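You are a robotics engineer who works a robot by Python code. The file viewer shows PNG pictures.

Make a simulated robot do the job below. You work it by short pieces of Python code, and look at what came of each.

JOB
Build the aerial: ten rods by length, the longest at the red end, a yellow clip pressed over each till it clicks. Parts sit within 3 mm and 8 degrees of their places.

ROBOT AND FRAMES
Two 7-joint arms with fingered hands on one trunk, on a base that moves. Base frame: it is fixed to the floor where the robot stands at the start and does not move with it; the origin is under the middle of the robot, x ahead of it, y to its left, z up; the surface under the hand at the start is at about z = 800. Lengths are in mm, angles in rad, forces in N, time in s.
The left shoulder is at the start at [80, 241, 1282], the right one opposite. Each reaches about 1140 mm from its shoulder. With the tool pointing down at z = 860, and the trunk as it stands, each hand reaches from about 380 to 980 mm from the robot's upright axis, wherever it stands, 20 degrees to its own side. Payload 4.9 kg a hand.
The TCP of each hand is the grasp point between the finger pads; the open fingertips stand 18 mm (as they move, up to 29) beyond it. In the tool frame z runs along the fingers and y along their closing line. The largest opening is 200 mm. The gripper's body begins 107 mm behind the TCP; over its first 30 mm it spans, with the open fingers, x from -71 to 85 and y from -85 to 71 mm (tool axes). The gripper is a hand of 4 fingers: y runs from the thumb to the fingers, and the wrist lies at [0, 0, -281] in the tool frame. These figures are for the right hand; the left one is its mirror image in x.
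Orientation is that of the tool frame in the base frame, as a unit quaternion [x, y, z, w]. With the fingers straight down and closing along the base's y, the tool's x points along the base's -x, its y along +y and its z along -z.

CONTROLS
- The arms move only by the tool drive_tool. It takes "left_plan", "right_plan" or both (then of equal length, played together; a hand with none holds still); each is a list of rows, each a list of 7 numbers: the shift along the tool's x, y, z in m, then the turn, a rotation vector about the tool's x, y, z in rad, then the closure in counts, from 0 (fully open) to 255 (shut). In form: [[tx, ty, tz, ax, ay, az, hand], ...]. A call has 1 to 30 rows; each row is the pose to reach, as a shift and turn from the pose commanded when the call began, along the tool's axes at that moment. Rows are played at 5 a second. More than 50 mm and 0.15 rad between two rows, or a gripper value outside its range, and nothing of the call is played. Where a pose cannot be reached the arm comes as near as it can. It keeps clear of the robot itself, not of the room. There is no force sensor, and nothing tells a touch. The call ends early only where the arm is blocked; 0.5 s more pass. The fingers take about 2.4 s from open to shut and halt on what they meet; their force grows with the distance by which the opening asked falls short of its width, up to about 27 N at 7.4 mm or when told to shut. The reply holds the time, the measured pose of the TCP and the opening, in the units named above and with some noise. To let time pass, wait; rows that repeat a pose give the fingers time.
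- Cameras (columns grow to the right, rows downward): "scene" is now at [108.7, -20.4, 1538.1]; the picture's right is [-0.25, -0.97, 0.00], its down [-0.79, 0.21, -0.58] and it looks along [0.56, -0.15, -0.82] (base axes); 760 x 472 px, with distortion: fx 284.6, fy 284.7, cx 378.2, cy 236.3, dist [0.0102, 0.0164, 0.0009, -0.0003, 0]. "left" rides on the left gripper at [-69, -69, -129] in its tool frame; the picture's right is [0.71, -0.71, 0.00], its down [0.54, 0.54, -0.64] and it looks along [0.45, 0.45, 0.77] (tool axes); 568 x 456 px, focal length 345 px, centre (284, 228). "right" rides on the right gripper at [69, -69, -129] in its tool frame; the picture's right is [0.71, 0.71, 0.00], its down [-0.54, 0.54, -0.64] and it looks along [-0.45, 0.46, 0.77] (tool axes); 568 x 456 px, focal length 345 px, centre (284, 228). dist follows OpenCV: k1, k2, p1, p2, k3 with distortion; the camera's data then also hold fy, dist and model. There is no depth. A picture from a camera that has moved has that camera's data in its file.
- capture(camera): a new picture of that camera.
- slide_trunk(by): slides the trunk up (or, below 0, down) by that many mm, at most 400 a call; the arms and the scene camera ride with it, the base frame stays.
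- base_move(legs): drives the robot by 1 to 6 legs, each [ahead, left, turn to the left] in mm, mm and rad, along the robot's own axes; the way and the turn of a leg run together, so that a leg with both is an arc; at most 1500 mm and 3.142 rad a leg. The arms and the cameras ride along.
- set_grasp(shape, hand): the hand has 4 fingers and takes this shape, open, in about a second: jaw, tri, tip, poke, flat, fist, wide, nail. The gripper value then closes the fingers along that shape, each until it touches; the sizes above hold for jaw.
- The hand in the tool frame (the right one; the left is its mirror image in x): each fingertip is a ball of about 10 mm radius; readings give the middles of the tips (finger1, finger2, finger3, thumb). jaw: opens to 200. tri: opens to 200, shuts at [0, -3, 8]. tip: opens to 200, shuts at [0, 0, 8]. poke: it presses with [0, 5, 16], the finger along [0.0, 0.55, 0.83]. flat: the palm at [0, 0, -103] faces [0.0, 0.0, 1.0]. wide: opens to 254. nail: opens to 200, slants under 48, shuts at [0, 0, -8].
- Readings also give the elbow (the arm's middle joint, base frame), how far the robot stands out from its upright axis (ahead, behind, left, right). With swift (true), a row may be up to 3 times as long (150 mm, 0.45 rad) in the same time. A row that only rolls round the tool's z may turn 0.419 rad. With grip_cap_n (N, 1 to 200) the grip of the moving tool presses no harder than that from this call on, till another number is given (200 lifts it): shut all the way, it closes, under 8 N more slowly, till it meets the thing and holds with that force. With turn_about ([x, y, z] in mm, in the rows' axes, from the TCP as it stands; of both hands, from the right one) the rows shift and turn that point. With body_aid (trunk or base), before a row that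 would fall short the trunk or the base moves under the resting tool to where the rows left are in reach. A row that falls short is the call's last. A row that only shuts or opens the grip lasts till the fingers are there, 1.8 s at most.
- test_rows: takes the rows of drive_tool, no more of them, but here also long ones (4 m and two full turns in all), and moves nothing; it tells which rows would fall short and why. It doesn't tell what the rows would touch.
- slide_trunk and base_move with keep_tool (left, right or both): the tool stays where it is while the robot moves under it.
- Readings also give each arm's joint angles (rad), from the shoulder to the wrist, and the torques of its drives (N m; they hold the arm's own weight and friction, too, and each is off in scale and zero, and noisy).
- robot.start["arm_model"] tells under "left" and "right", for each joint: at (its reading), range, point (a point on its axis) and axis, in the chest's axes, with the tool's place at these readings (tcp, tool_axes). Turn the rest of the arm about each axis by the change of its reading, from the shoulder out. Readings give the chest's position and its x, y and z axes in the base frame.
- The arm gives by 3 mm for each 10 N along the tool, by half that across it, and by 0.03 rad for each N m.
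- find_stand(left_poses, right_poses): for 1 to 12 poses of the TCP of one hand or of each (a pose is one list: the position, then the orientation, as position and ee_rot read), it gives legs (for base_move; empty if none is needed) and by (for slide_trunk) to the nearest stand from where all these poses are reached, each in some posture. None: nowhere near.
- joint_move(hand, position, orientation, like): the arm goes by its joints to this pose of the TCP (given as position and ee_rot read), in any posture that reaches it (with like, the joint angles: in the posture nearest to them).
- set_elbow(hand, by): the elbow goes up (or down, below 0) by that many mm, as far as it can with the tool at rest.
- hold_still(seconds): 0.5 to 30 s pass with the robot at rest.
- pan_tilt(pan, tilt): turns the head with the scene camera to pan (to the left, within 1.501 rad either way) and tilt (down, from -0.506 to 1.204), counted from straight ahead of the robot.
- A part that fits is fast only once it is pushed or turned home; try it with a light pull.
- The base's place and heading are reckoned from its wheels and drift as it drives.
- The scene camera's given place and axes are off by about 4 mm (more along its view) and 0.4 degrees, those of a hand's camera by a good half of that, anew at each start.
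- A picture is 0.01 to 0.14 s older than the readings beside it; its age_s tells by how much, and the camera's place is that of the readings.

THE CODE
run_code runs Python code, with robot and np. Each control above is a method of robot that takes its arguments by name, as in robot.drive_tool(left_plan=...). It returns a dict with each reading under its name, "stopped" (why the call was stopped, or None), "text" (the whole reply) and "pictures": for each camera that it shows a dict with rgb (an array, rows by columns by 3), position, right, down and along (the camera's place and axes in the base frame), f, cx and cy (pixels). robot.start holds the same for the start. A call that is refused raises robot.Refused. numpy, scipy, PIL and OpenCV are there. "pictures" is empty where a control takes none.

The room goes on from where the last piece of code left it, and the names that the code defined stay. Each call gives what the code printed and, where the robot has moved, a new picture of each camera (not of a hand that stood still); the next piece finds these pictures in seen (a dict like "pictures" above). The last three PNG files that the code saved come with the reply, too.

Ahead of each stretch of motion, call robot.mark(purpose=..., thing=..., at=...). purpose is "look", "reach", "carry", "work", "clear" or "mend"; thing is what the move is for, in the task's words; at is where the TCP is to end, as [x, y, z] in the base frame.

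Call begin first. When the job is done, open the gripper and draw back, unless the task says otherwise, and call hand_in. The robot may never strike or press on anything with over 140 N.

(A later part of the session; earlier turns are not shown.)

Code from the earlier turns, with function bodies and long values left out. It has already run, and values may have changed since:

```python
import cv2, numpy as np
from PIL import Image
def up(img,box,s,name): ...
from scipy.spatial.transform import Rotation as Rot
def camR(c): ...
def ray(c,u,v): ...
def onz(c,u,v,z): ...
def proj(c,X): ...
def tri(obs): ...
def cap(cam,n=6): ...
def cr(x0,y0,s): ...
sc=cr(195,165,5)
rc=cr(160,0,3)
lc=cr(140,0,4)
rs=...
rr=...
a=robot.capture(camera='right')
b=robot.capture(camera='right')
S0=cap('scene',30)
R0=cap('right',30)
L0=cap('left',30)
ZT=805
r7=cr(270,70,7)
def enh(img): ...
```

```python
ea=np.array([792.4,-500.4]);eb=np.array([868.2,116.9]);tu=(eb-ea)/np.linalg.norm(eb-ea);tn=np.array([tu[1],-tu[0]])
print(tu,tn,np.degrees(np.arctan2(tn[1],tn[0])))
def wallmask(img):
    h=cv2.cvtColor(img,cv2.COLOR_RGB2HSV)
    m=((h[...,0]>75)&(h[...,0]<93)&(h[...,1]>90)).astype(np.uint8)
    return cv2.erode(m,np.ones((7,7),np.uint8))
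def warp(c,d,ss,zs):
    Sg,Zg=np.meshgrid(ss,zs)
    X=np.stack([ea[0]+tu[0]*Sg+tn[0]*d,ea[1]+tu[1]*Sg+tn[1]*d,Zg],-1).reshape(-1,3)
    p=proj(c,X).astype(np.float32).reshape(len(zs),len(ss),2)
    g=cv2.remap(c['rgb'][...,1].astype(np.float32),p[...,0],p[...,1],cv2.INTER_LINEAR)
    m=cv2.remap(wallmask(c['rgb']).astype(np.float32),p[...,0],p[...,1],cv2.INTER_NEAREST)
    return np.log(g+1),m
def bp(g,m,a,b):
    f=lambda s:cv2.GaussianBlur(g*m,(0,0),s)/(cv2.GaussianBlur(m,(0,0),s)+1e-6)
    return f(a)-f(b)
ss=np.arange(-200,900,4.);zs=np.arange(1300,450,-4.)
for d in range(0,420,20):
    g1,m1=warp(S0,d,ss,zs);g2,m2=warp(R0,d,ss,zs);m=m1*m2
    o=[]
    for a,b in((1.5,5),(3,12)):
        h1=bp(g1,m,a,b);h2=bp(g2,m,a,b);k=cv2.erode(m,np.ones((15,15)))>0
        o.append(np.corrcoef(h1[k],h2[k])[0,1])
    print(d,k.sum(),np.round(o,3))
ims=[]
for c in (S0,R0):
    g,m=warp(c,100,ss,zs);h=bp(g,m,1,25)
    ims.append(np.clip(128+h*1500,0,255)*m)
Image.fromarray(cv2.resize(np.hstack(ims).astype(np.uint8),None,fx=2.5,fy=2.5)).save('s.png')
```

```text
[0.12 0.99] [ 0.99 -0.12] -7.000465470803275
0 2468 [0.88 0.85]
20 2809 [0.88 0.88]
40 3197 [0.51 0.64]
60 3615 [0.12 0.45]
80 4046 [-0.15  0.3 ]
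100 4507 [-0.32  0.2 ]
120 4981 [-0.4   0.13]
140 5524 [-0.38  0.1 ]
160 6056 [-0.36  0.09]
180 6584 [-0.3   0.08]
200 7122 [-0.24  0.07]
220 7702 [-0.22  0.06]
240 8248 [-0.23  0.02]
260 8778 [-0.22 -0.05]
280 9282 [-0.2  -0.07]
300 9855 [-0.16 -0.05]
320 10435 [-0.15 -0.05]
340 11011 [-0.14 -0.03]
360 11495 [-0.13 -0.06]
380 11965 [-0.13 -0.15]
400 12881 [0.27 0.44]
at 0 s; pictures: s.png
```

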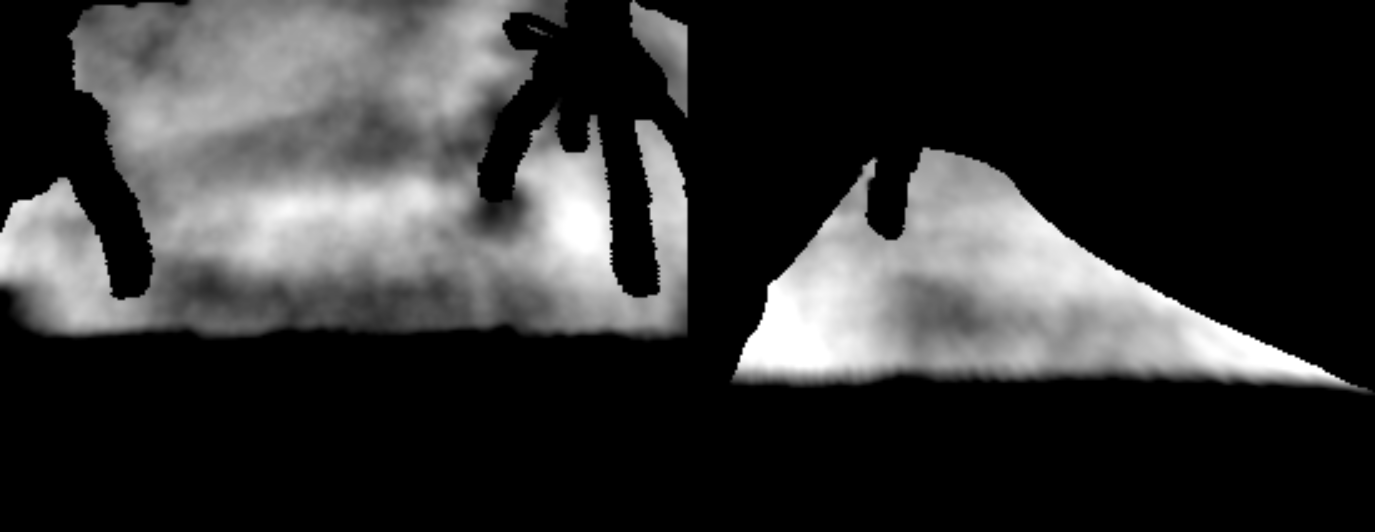

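```python
ss=np.arange(-100,700,2.);zs=np.arange(1100,830,-2.)
def wallmask(img):
    h=cv2.cvtColor(img,cv2.COLOR_RGB2HSV)
    m=((h[...,0]>75)&(h[...,0]<93)&(h[...,1]>90)).astype(np.uint8)
    return cv2.erode(m,np.ones((9,9),np.uint8))
def polyres(g,m,n=3):
    yy,xx=np.nonzero(m);x=xx/g.shape[1];y=yy/g.shape[0]
    A=np.stack([x**i*y**j for i in range(n+1) for j in range(n+1-i)],1)
    r=np.zeros_like(g);r[yy,xx]=g[yy,xx]-A@np.linalg.lstsq(A,g[yy,xx],rcond=None)[0];return r
for d in range(-10,70,5):
    g1,m1=warp(S0,d,ss,zs);g2,m2=warp(R0,d,ss,zs);m=m1*m2
    o=[]
    g1=polyres(g1,m);g2=polyres(g2,m)
    for a,b in((1.5,5),(3,12),(3,100)):
        h1=bp(g1,m,a,b);h2=bp(g2,m,a,b);k=cv2.erode(m,np.ones((9,9)))>0
        o.append(np.corrcoef(h1[k],h2[k])[0,1]*100)
    print(d,k.sum(),np.round(o,1))
ims=[]
for c in (S0,R0):
    g,m=warp(c,20,ss,zs);h=bp(polyres(g,m),m,1,25)
    ims.append(np.clip(128+h*4000,0,255)*m)
Image.fromarray(cv2.resize(np.vstack(ims).astype(np.uint8),None,fx=2.5,fy=2.5)).save('s.png')
cl={'a':(303,160),'b':(383,158),'c':(486,143),'d':(568,166),'e':(1085,116),'f':(1148,222),'g':(1127,284),'h':(1160,365),'i':(1080,402),'j':(921,460)}
for k,p in cl.items():
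    X=onz(S0,*sc(*p),832);print(k,X,'edge dist',((ea-X[:2])@tn).round())
for k in rs:
    X=np.mean([onz(S0,*sc(*p),812) for p in rs[k]],0);print(k,X,'edge dist',((ea-X[:2])@tn).round())
```

```text
-10 16292 [55.1 80.7 83.1]
-5 17081 [56.7 83.6 87.8]
0 17748 [59.3 85.7 90.5]
5 18309 [66.4 87.6 91.8]
10 19550 [77.1 86.7 88.4]
15 19476 [77.  84.7 85.8]
20 19074 [73.  78.9 81.4]
25 18661 [54.9 63.5 76.5]
30 18233 [27.1 52.  75.3]
35 17847 [14.3 47.4 74.6]
40 17474 [11.9 46.2 71.2]
45 17099 [14.9 46.1 65.3]
50 16746 [18.4 46.5 56.9]
55 16396 [18.2 45.6 47.2]
60 16094 [17.6 42.4 34.7]
65 15811 [17.6 37.3 24.7]
a [856.69 212.21 832.  ] edge dist 23.0
b [845.13 160.29 832.  ] edge dist 28.0
c [841.81  92.13 832.  ] edge dist 23.0
d [806.5   40.68 832.  ] edge dist 52.0
e [ 763.44 -310.75  832.  ] edge dist 52.0
f [ 661.34 -319.85  832.  ] edge dist 152.0
g [ 616.04 -289.33  832.  ] edge dist 201.0
h [ 551.83 -287.75  832.  ] edge dist 265.0
i [ 538.45 -232.3   832.  ] edge dist 285.0
j [ 523.37 -130.46  832.  ] edge dist 312.0
A [806.17 186.45 812.  ] edge dist 70.0
B [809.2  -68.33 812.  ] edge dist 36.0
C [ 717.54 -216.78  812.  ] edge dist 109.0
D [ 783.53 -410.58  812.  ] edge dist 20.0
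E [ 715.08 -371.57  812.  ] edge dist 92.0
F [ 650.78 -416.86  812.  ] edge dist 151.0
G [ 566.69 -381.37  812.  ] edge dist 239.0
H [ 492.56 -331.69  812.  ] edge dist 318.0
I [ 537.18 -173.23  812.  ] edge dist 293.0
J [511.73  49.81 812.  ] edge dist 346.0
at 0 s; pictures: s.png
```

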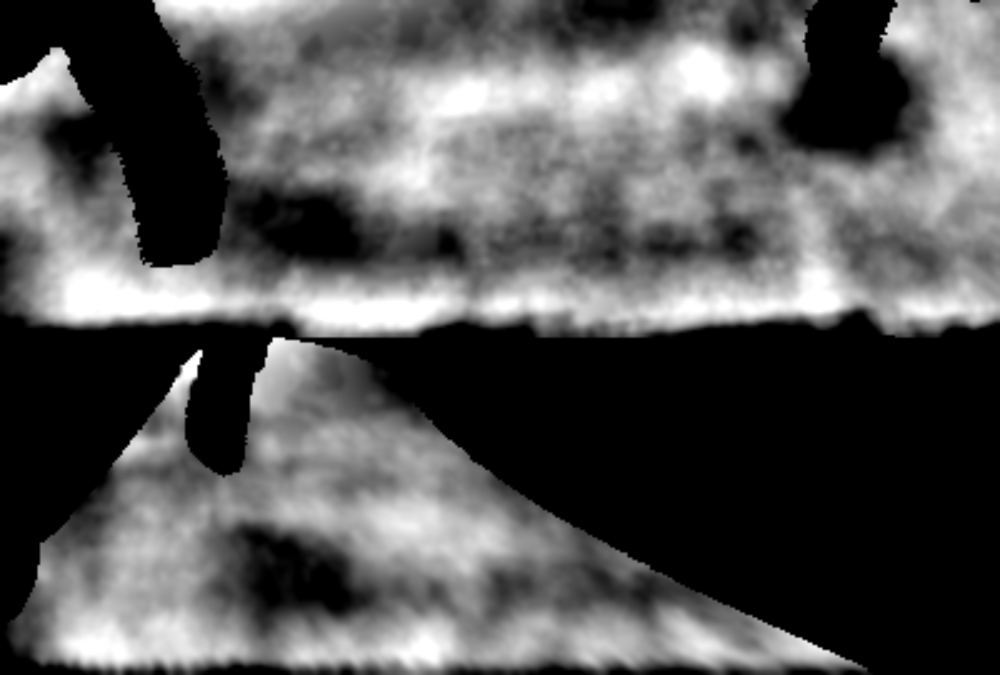

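```python
robot.mark(purpose='reach',thing='rod (145 mm)',at=[512,50,824])
r=robot.set_grasp(shape='tip',hand='left')
print(r['text'])
S1=cap('scene',10);L1=cap('left',10)
up(S1['rgb'],(110,0,340,200),6,'s.png')
```

```text
time_s: 0.9
left_position: [720.0, 159.2, 1161.9]
left_ee_rot: [0.0, 1.0, 0.001, -0.002]
left_finger_gap: 199.9
left_shape: tip
left_fingertips: [[-141.0, 0.3, -9.5], [0.2, 110.2, 8.4], [140.2, -0.1, -8.2], [0.2, -110.1, 7.7]]
left_joint angles: [0.572, 1.504, -1.127, 1.597, 1.506, -2.016, 2.566]
left_joint torques: [2.38, 33.95, 14.86, 0.06, 0.34, 0.29, 0.25]
left_elbow: [475.9, 456.2, 1269.1]
right_position: [638.5, -460.2, 1082.1]
right_ee_rot: [0.0, 1.0, 0.001, 0.0]
right_finger_gap: 199.9
right_shape: jaw
right_fingertips: [[108.6, -0.2, 8.7], [-0.4, 108.7, 7.5], [-108.8, 0.6, 8.5], [0.6, -109.9, 7.9]]
right_joint angles: [1.15, 1.337, -1.161, 1.799, 1.417, -2.012, -1.005]
right_joint torques: [-2.72, 30.85, 16.62, 1.08, -0.07, -0.41, 0.1]
right_elbow: [293.1, -627.8, 1194.7]
trunk travel left (down, up): [-300.0, 540.0]
robot x, y, heading: [4.5, -1.6, -0.004]
stands out: [875.0, 300.0, 541.0, 717.0]
chest position: [4.9, -1.3, 1281.5]
chest axes: [[1.0, 0.0, -0.0049], [0.0, 1.0, 0.0012], [0.0049, -0.0012, 1.0]]
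head pan, tilt: [-0.255, 0.949]
at 1 s; pictures: scene, s.png
```

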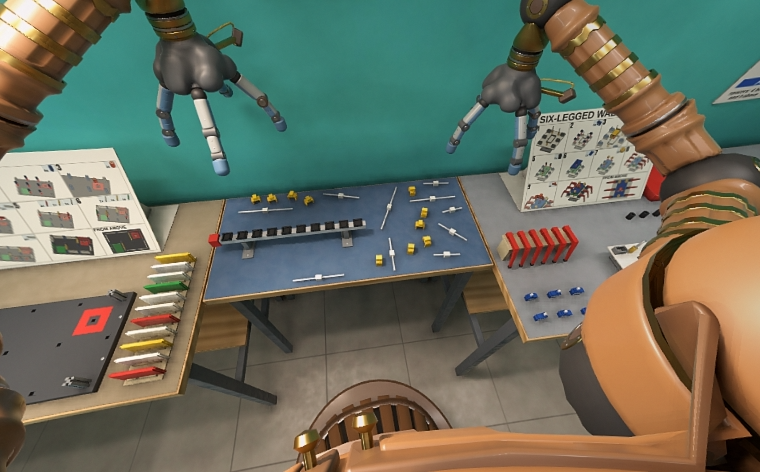

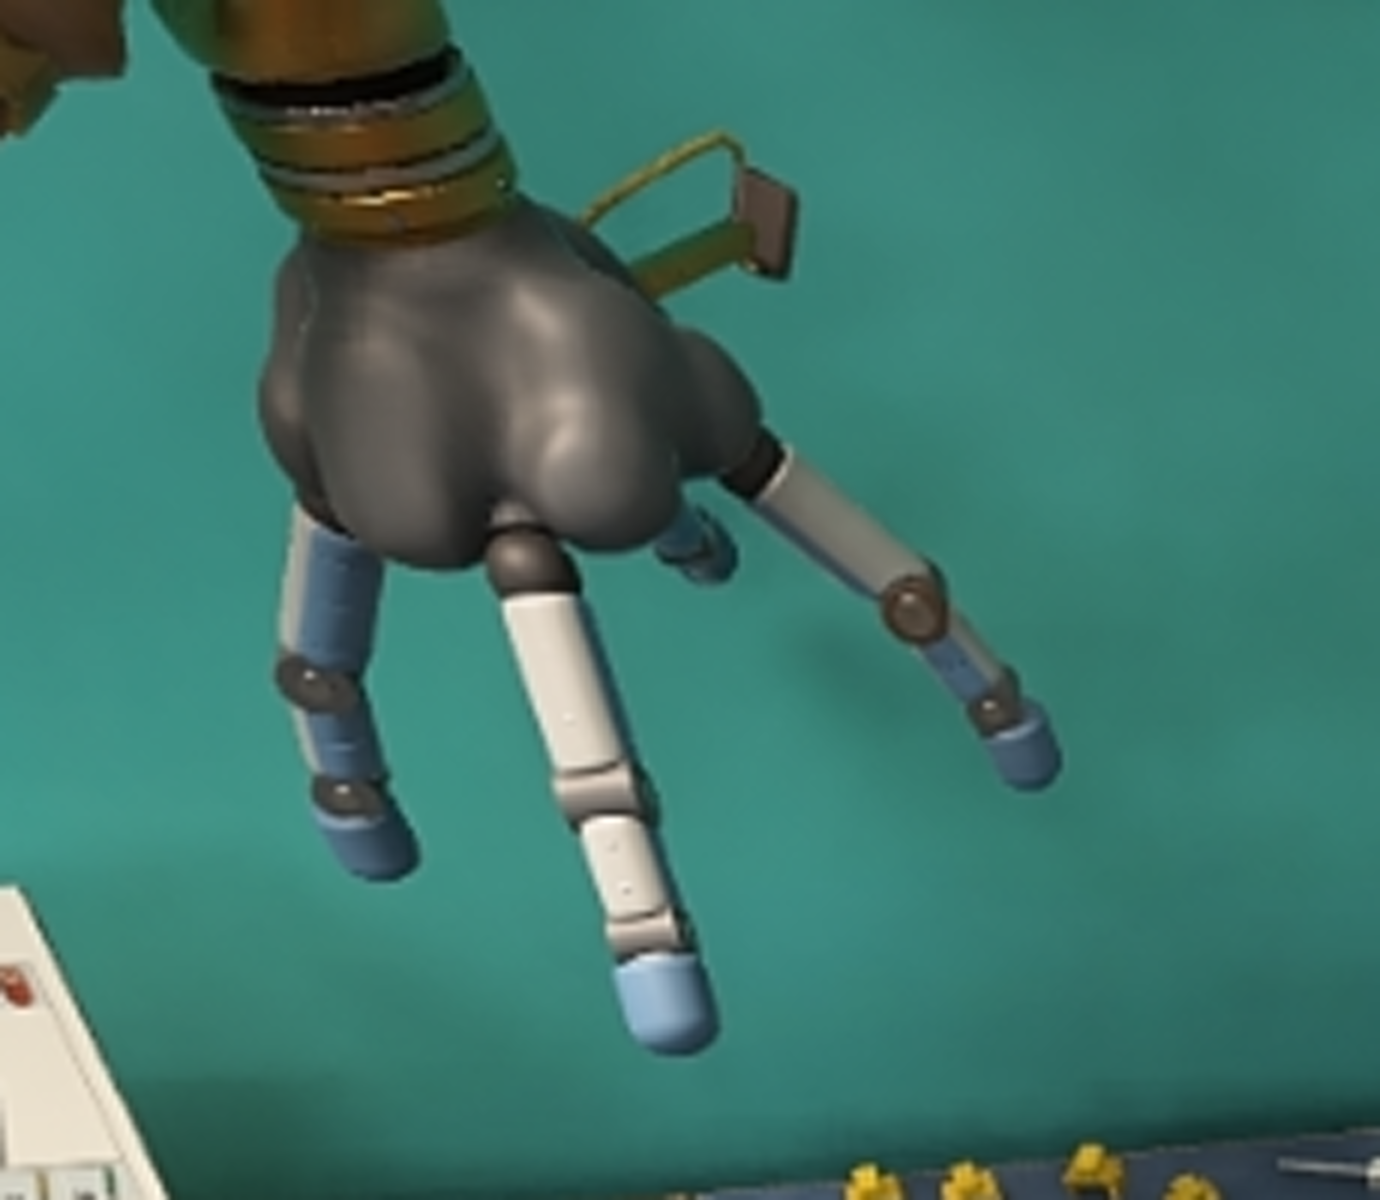

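```python
from scipy.spatial.transform import Slerp
from math import comb
D0=np.diag([-1.,1,-1])
def Rz(a): return Rot.from_euler('z',a,degrees=True).as_matrix()
def Rdown(yaw): return Rz(yaw)@D0
def yawof(R): return np.degrees(np.arctan2(R[1,1],R[0,1]))-90
def meas(r,h): return np.array(r[h+'_position'],float),Rot.from_quat(r[h+'_ee_rot']).as_matrix()
cmd={'left':[np.array([720.2,159.0,1161.7]),Rdown(0),0.],'right':[np.array([638.2,-460.2,1082.2]),Rdown(0),0.]}
LOG=[];last=r
def cnt(g): return float(np.clip(255*(1-g/200.),0,255))
def bez(P,t):
    P=np.array(P,float);n=len(P)-1
    return sum(comb(n,i)*np.outer((1-t)**(n-i)*t**i,P[i]) for i in range(n+1))
def sm(t): t=np.clip(t,0,1);return t*t*(3-2*t)
def ease(t,a=0.25):
    # trapezoid speed profile
    t=np.clip(t,0,1);v=1/(1-a)
    return np.where(t<a,v*t*t/(2*a),np.where(t>1-a,1-v*(1-t)**2/(2*a),v*(t-a/2)))
def seg(start,p1,R1=None,c1=None,via=(),n=None,vmax=42,wmax=0.135,rw=(0,1),cw=(0,1),nmin=2,Rvia=None):
    p0,R0_,c0=start
    if R1 is None:R1=R0_
    if c1 is None:c1=c0
    tt=np.linspace(0,1,400);B=bez([p0,*via,p1],tt)
    s=np.r_[0,np.cumsum(np.linalg.norm(np.diff(B,axis=0),axis=1))]+tt*1e-6
    if Rvia is None: sl=Slerp([0,1],Rot.from_matrix([R0_,R1]))
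    else: sl=Slerp([0,.5,1],Rot.from_matrix([R0_,Rvia,R1]))
    for N in ([n] if n else range(nmin,90)):
        t=np.arange(N+1)/N;u=ease(t)*s[-1]
        Ps=np.stack([np.interp(u,s,B[:,i]) for i in range(3)],1)
        Rs=sl(np.clip(ease((t-rw[0])/(rw[1]-rw[0]),0.2),0,1))
        if np.linalg.norm(np.diff(Ps,axis=0),axis=1).max()<=vmax and (Rs[1:]*Rs[:-1].inv()).magnitude().max()<=wmax:break
    C=c0+(c1-c0)*np.clip((t-cw[0])/(cw[1]-cw[0]),0,1)
    M=Rs.as_matrix()
    return [[Ps[i],M[i],C[i]] for i in range(1,N+1)]
def rows(h,path,base=None):
    p0,R0_,_=base or cmd[h]
    return [[*map(float,R0_.T@(p-p0)/1000),*map(float,Rot.from_matrix(R0_.T@R).as_rotvec()),float(c)] for p,R,c in path]
def show(r,h):
    p,R=meas(r,h)
    print(h,'t',r['time_s'],'stop',r['stopped'],'pos',p,'res',p-cmd[h][0],'rot res(mrad)',Rot.from_matrix(R@cmd[h][1].T).as_rotvec()*1000,'gap',r[h+'_finger_gap'],'cnt',round(cmd[h][2],1))
    print('  tips',r[h+'_fingertips'],'q',r[h+'_joint angles'],'tau',r[h+'_joint torques'],'chest',r['chest position'])
def play(left=None,right=None,**kw):
    global last
    pl={h:list(p) for h,p in (('left',left),('right',right)) if p}
    N=max(len(p) for p in pl.values())
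    for p in pl.values(): p+= [p[-1]]*(N-len(p))
    for i in range(0,N,30):
        r=robot.drive_tool(**{h+'_plan':rows(h,p[i:i+30]) for h,p in pl.items()},**kw)
        for h,p in pl.items():
            e=p[i:i+30][-1];cmd[h]=[np.array(e[0]),np.array(e[1]),e[2]]
        last=r;LOG.append(({k:v for k,v in r.items() if k!='pictures'},{h:list(cmd[h]) for h in cmd}))
        if r['stopped']: print('STOPPED',r['text']);break
    for h in pl: show(r,h)
    return r
def test(h,path):
    out=robot.test_rows(**{h+'_plan':rows(h,path[:30])});print(len(path),out['text'])
path=seg(cmd['left'],[512,50,880],Rdown(-97),cnt(36),via=[[600,100,1100],[512,50,980]],rw=(0,.9),cw=(0,.8))
test('left',path)
for p in path:print(p[0],round(yawof(p[1])),round(p[2]))
```

```text
18 every row is in reach
left fingertips at the last pose, as now bent (base frame): [[494.0, -89.0, 889.0], [621.0, 38.0, 872.0], [529.0, 190.0, 888.0], [402.0, 65.0, 872.0]]
[ 717.63  157.74 1160.37] -1 15
[ 709.96  153.96 1156.26] -5 29
[ 697.35  147.7  1149.05] -10 44
[ 680.09  139.06 1138.22] -18 58
[ 659.18  128.48 1123.5 ] -25 73
[ 638.52  117.88 1107.05] -33 87
[ 618.78  107.64 1089.29] -40 102
[ 600.05   97.82 1070.25] -48 116
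[ 582.43   88.48 1049.95] -55 131
[ 566.09   79.72 1028.36] -63 145
[ 551.2    71.67 1005.49] -70 160
[538.05  64.48 981.3 ] -78 174
[526.98  58.37 955.82] -85 189
[518.69  53.76 929.84] -91 203
[514.23  51.26 908.31] -95 209
[512.46  50.26 892.64] -97 209
[512.03  50.02 883.16] -97 209
[512.  50. 880.] -97 209
at 1 s; pictures: scene
```

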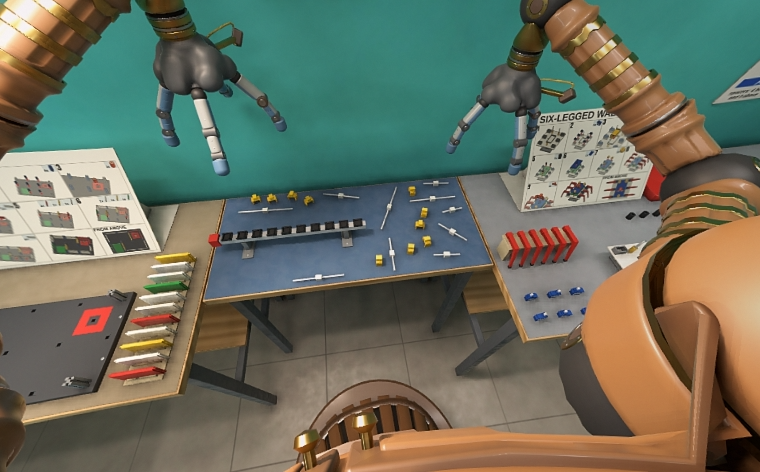

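```python
robot.mark(purpose='reach',thing='rod (145 mm)',at=[512,50,880])
r=play(left=path)
L2=cap('left',16);S2=cap('scene',10)
up(L2['rgb'],(0,0,568,456),3,'l.png')
up(S2['rgb'],(200,90,430,320),5,'s.png')
```

```text
left t 5.8 stop None pos [511.4  51.5 880.1] res [-0.6  1.5  0.1] rot res(mrad) [ 4.15 -1.67  1.84] gap 35.1 cnt 209.1
  tips [[-146.0, 0.4, -12.7], [0.2, 27.3, 7.5], [143.7, -0.1, -11.0], [0.0, -27.8, 7.6]] q [0.623, 1.386, -1.747, 2.159, 1.312, -1.531, 1.438] tau [2.59, 25.94, 14.46, 2.03, 0.45, 0.16, 0.35] chest [6.1, -0.0, 1279.5]
at 6 s; pictures: scene, left, l.png, s.png
```

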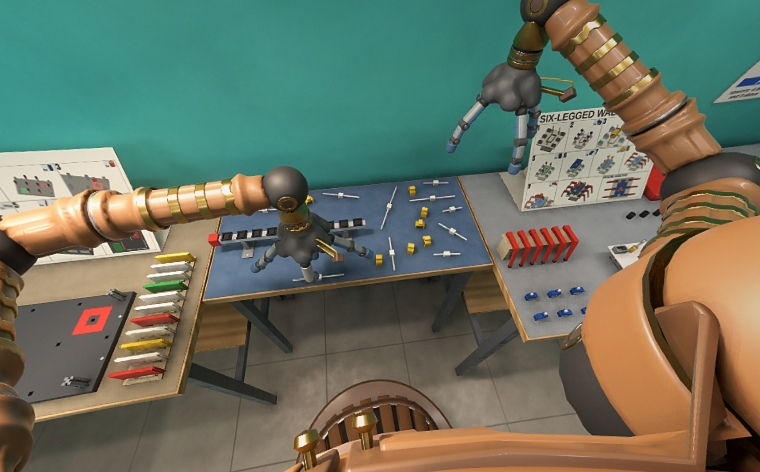

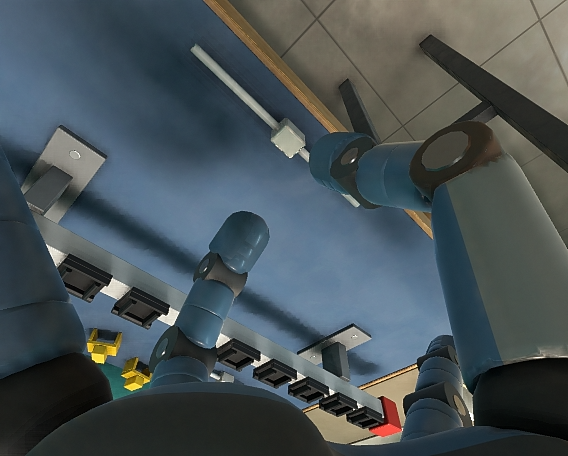

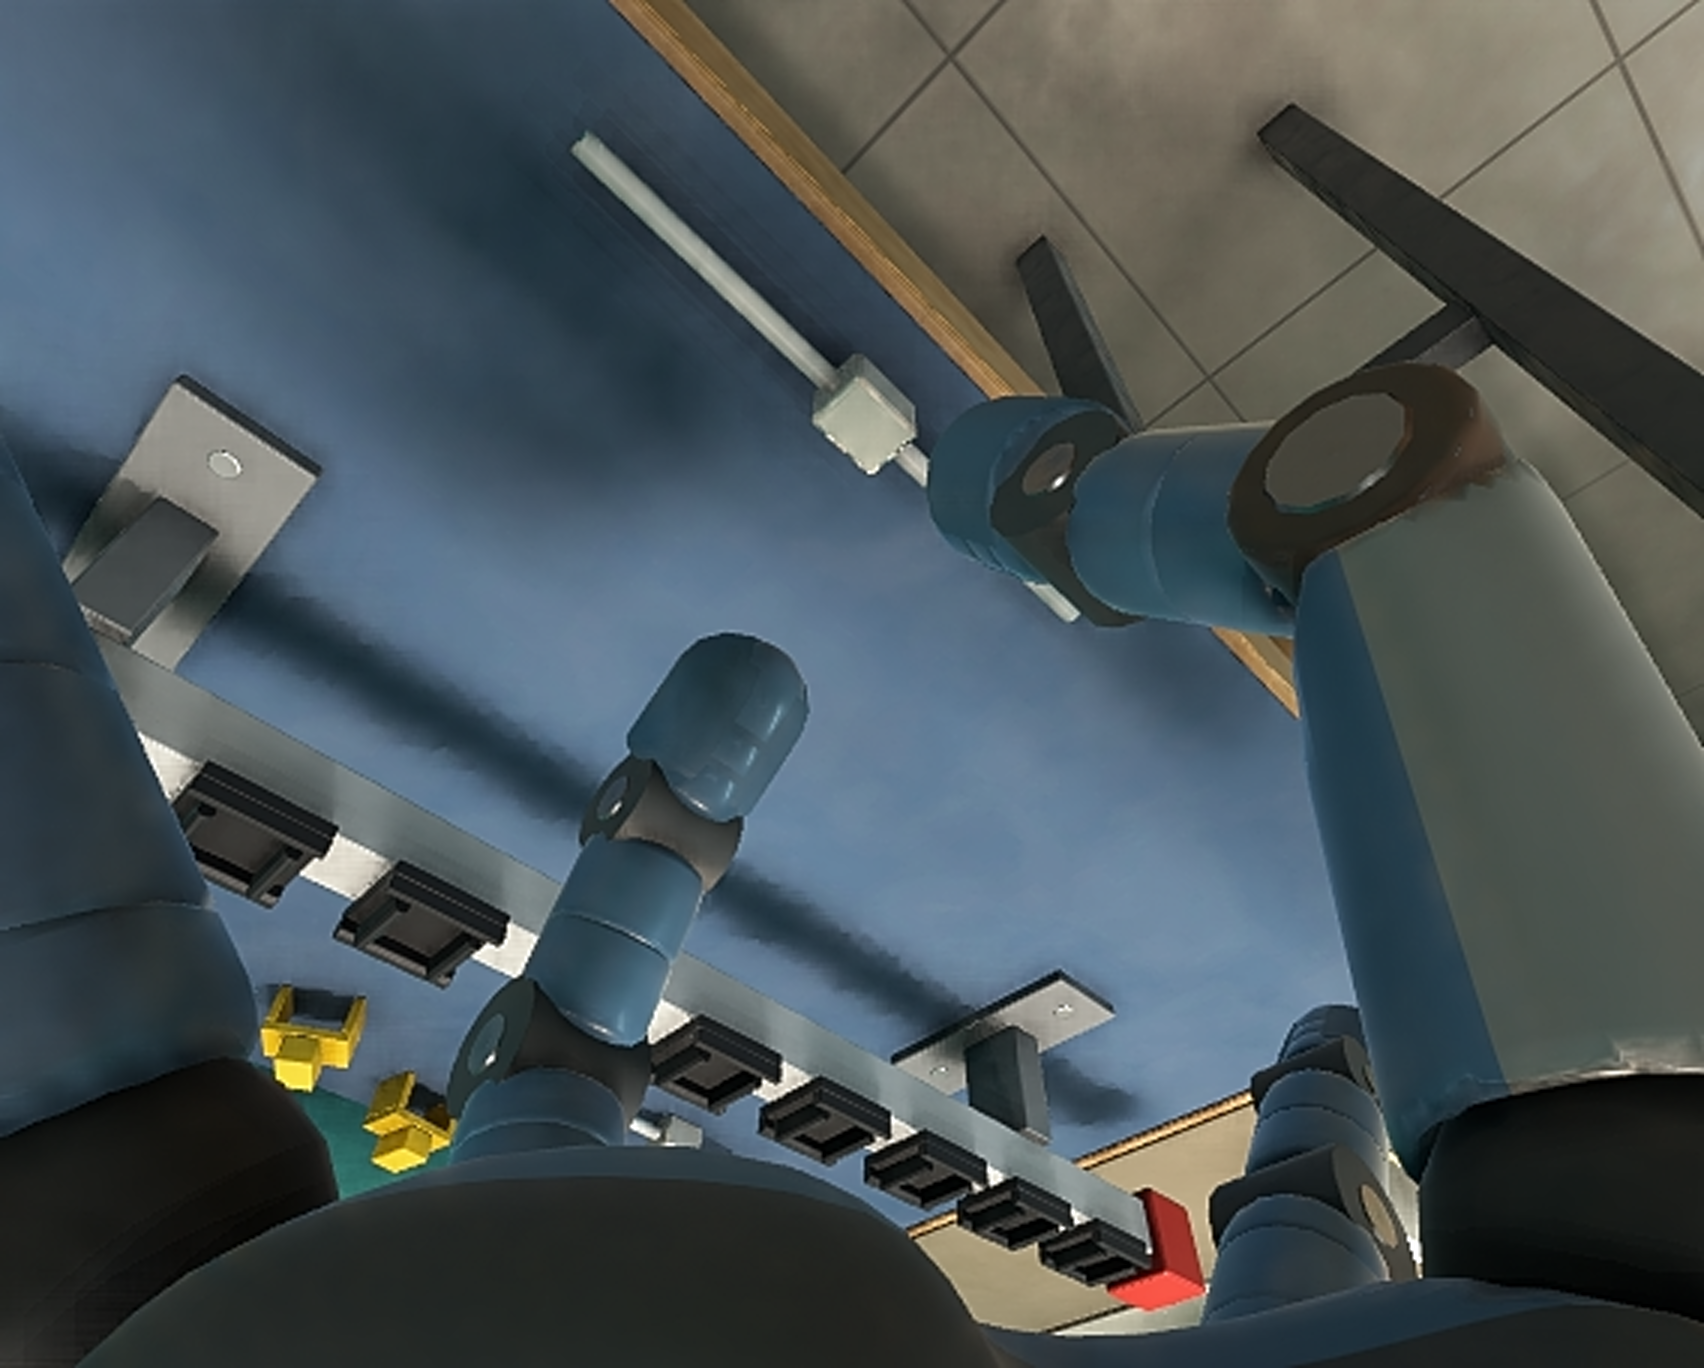

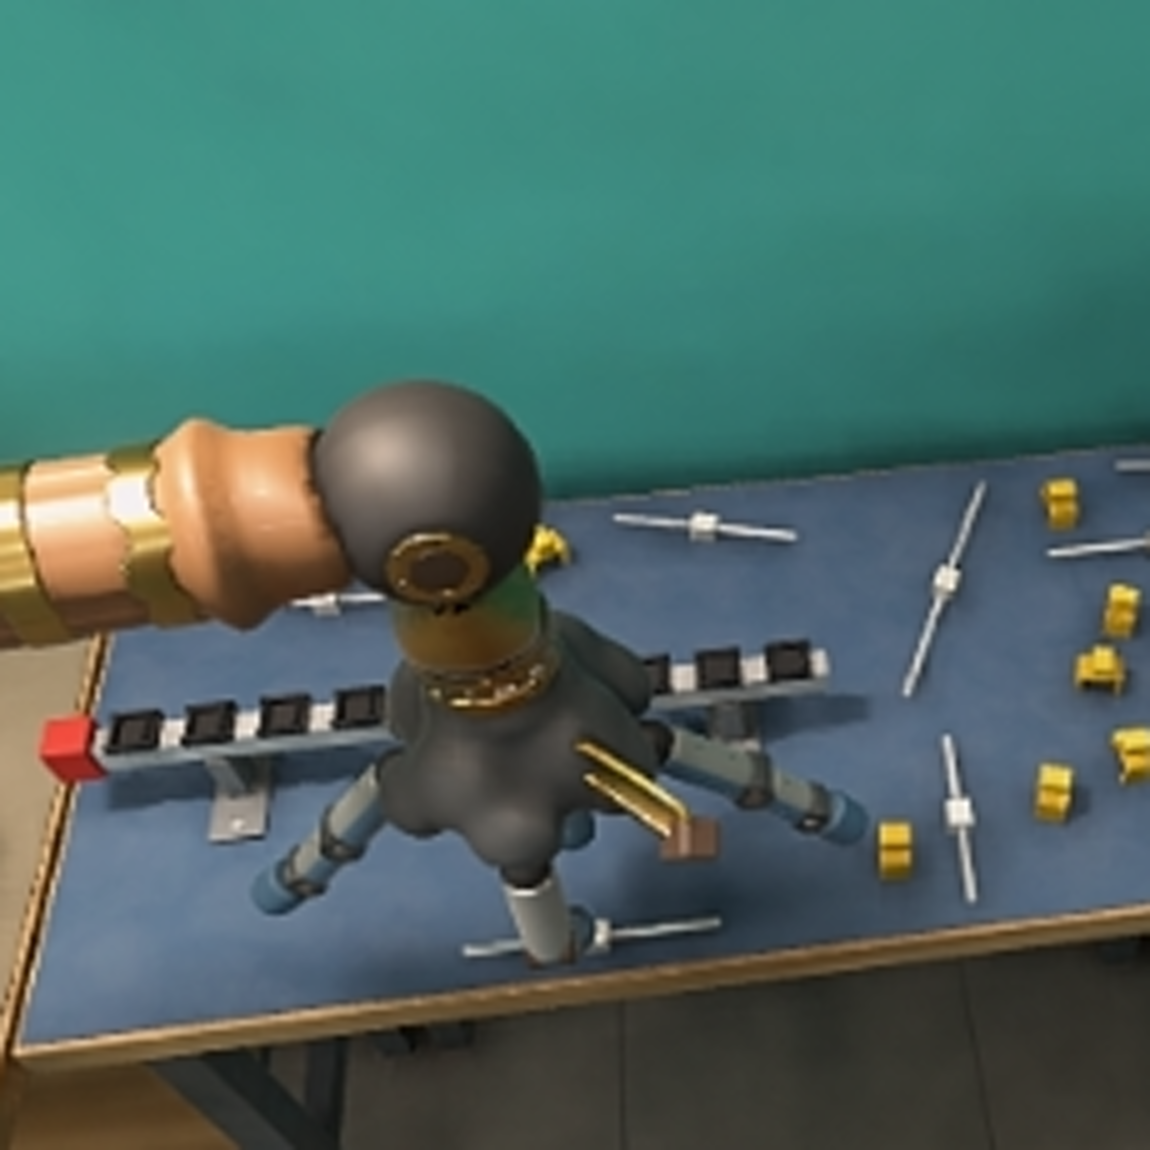

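```python
def zoom(img,box,s,g=1.0,grid=10):
    x0,y0,x1,y1=box
    c=cv2.resize(img[y0:y1,x0:x1],None,fx=s,fy=s,interpolation=cv2.INTER_CUBIC)
    c=(255*(c/255.)**g).astype(np.uint8)
    return c
def save(a,n): Image.fromarray(a).save(n)
L2=cap('left',40)
save(zoom(L2['rgb'],(50,245,180,335),12,.55),'a.png')
save(zoom(L2['rgb'],(75,315,165,400),12,.8),'b.png')
save(zoom(L2['rgb'],(255,105,320,170),14,1),'c.png')
print(L2['position'],camR(L2))
p,R=meas(r,'left');print(R.T@(L2['position']-p),R.T@camR(L2)*1000)
p,R=meas(robot.start,'left');print(R.T@(L0['position']-p),R.T@camR(L0)*1000)
p,R=meas(robot.start,'right');print(R.T@(R0['position']-p),R.T@camR(R0)*1000)
```

```text
[ 434.5   -8.6 1011.2] [[-0.62  0.6   0.51]
 [ 0.79  0.47  0.4 ]
 [ 0.    0.65 -0.76]]
[ -68.33  -68.98 -131.48] [[ 707.73  540.64  454.79]
 [-706.49  540.77  456.56]
 [   0.89 -644.42  764.67]]
[ -71.28  -67.34 -130.72] [[ 707.4   543.29  452.14]
 [-706.82  542.91  453.49]
 [   0.91 -640.38  768.06]]
[  69.2  -70.7 -130.4] [[ 707.42 -542.21 -453.39]
 [ 706.79  541.84  454.82]
 [  -0.95 -642.2   766.54]]
at 6 s; pictures: a.png, b.png, c.png
```

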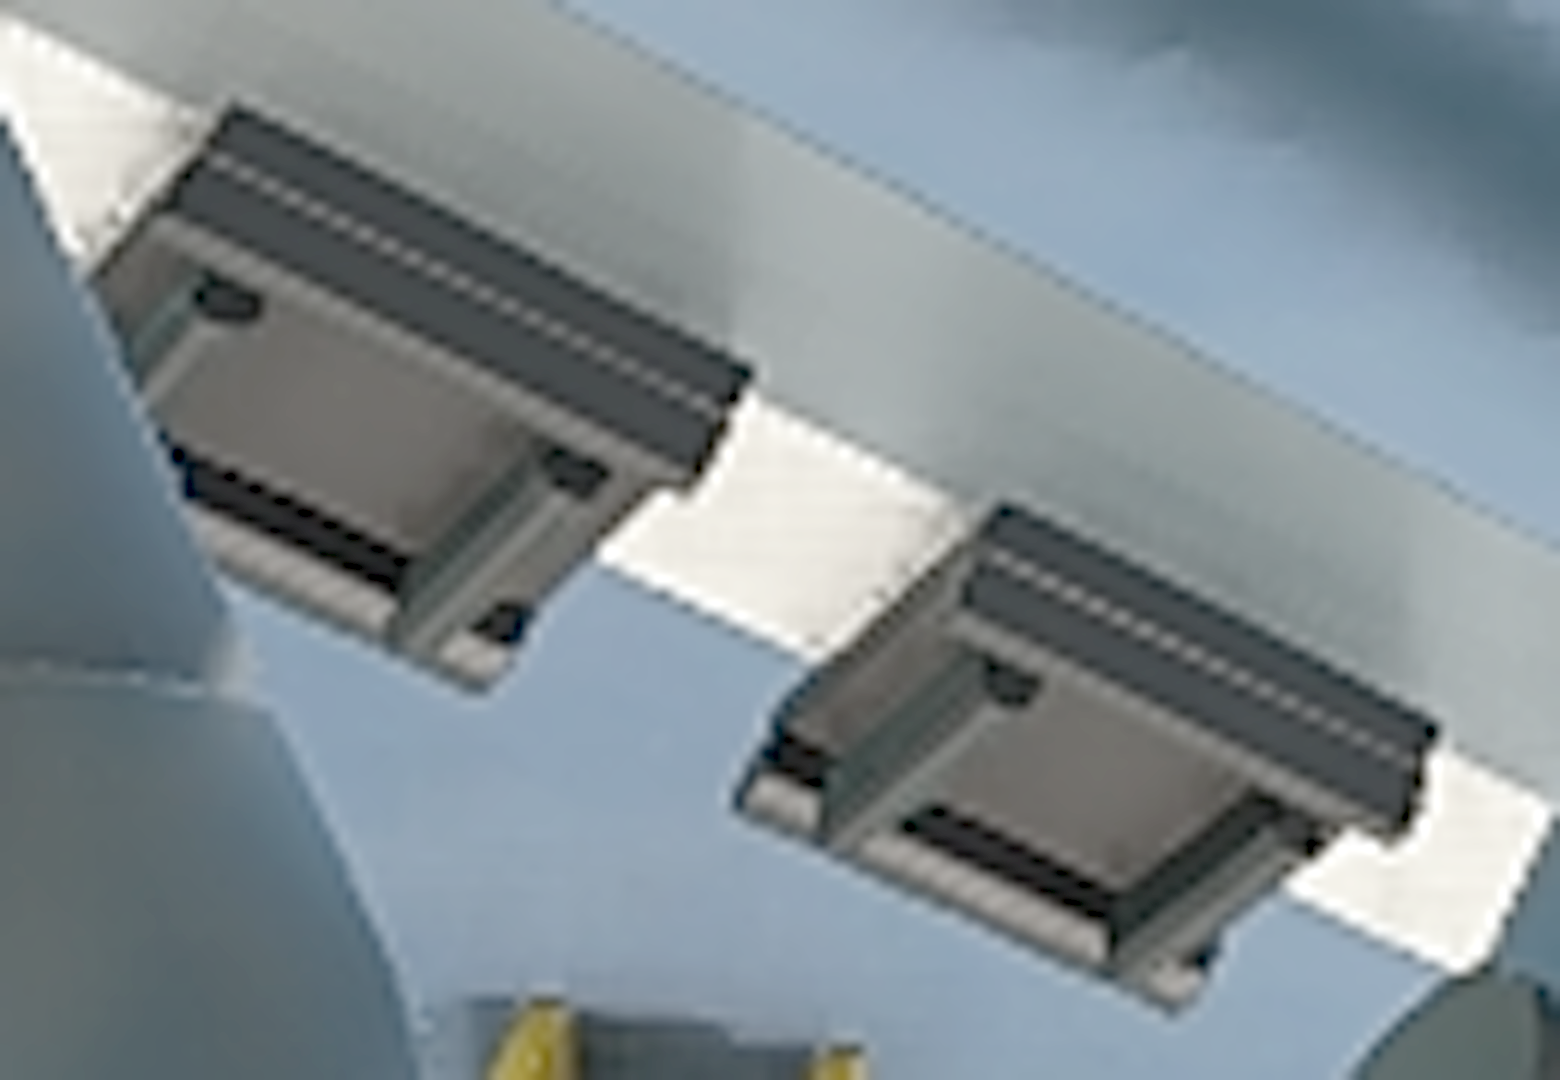

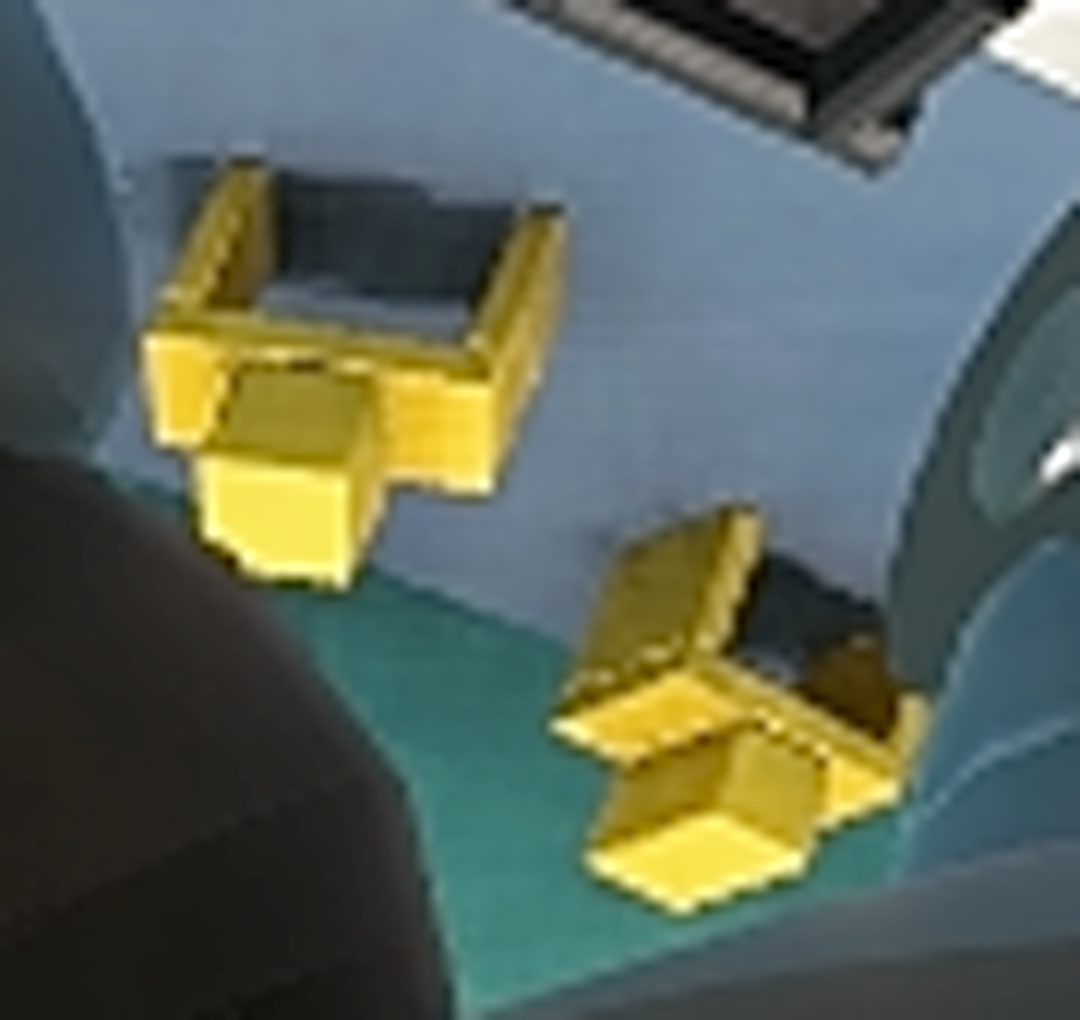

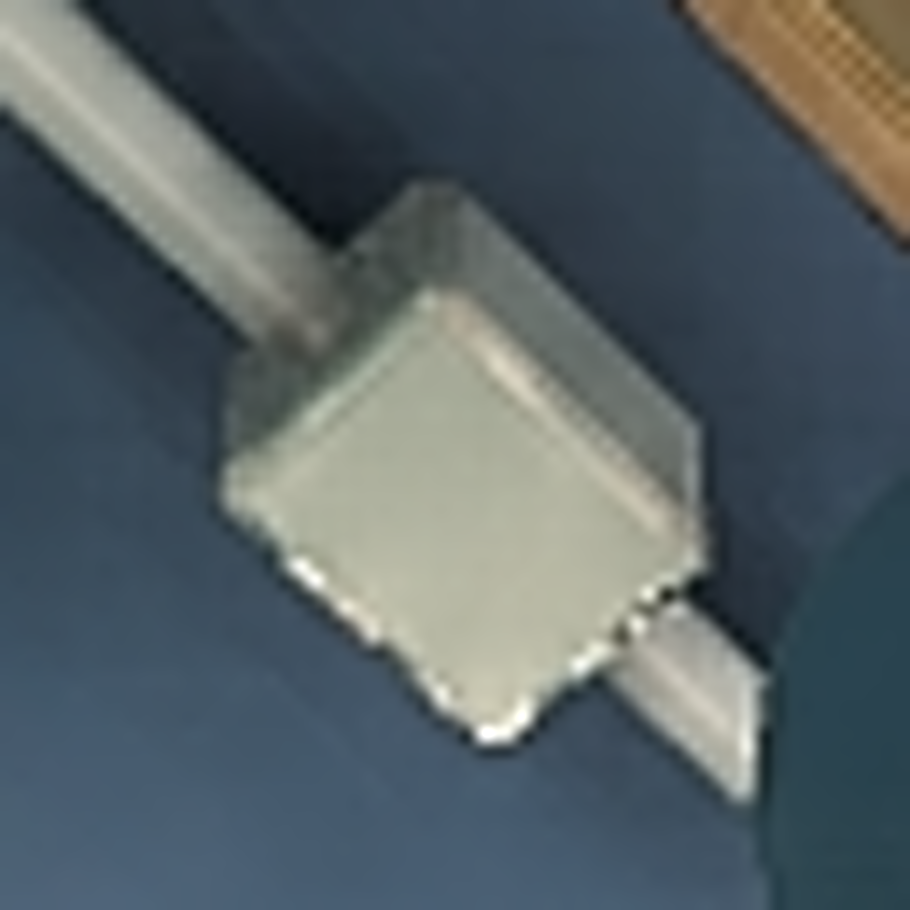

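```python
save(zoom(L0['rgb'],(200,70,320,185),12,.6),'a.png')
save(zoom(L2['rgb'],(205,310,415,445),8,.6),'b.png')
save(zoom(L0['rgb'],(360,0,510,140),9,.6),'c.png')
```

```text
at 6 s; pictures: a.png, b.png, c.png
```

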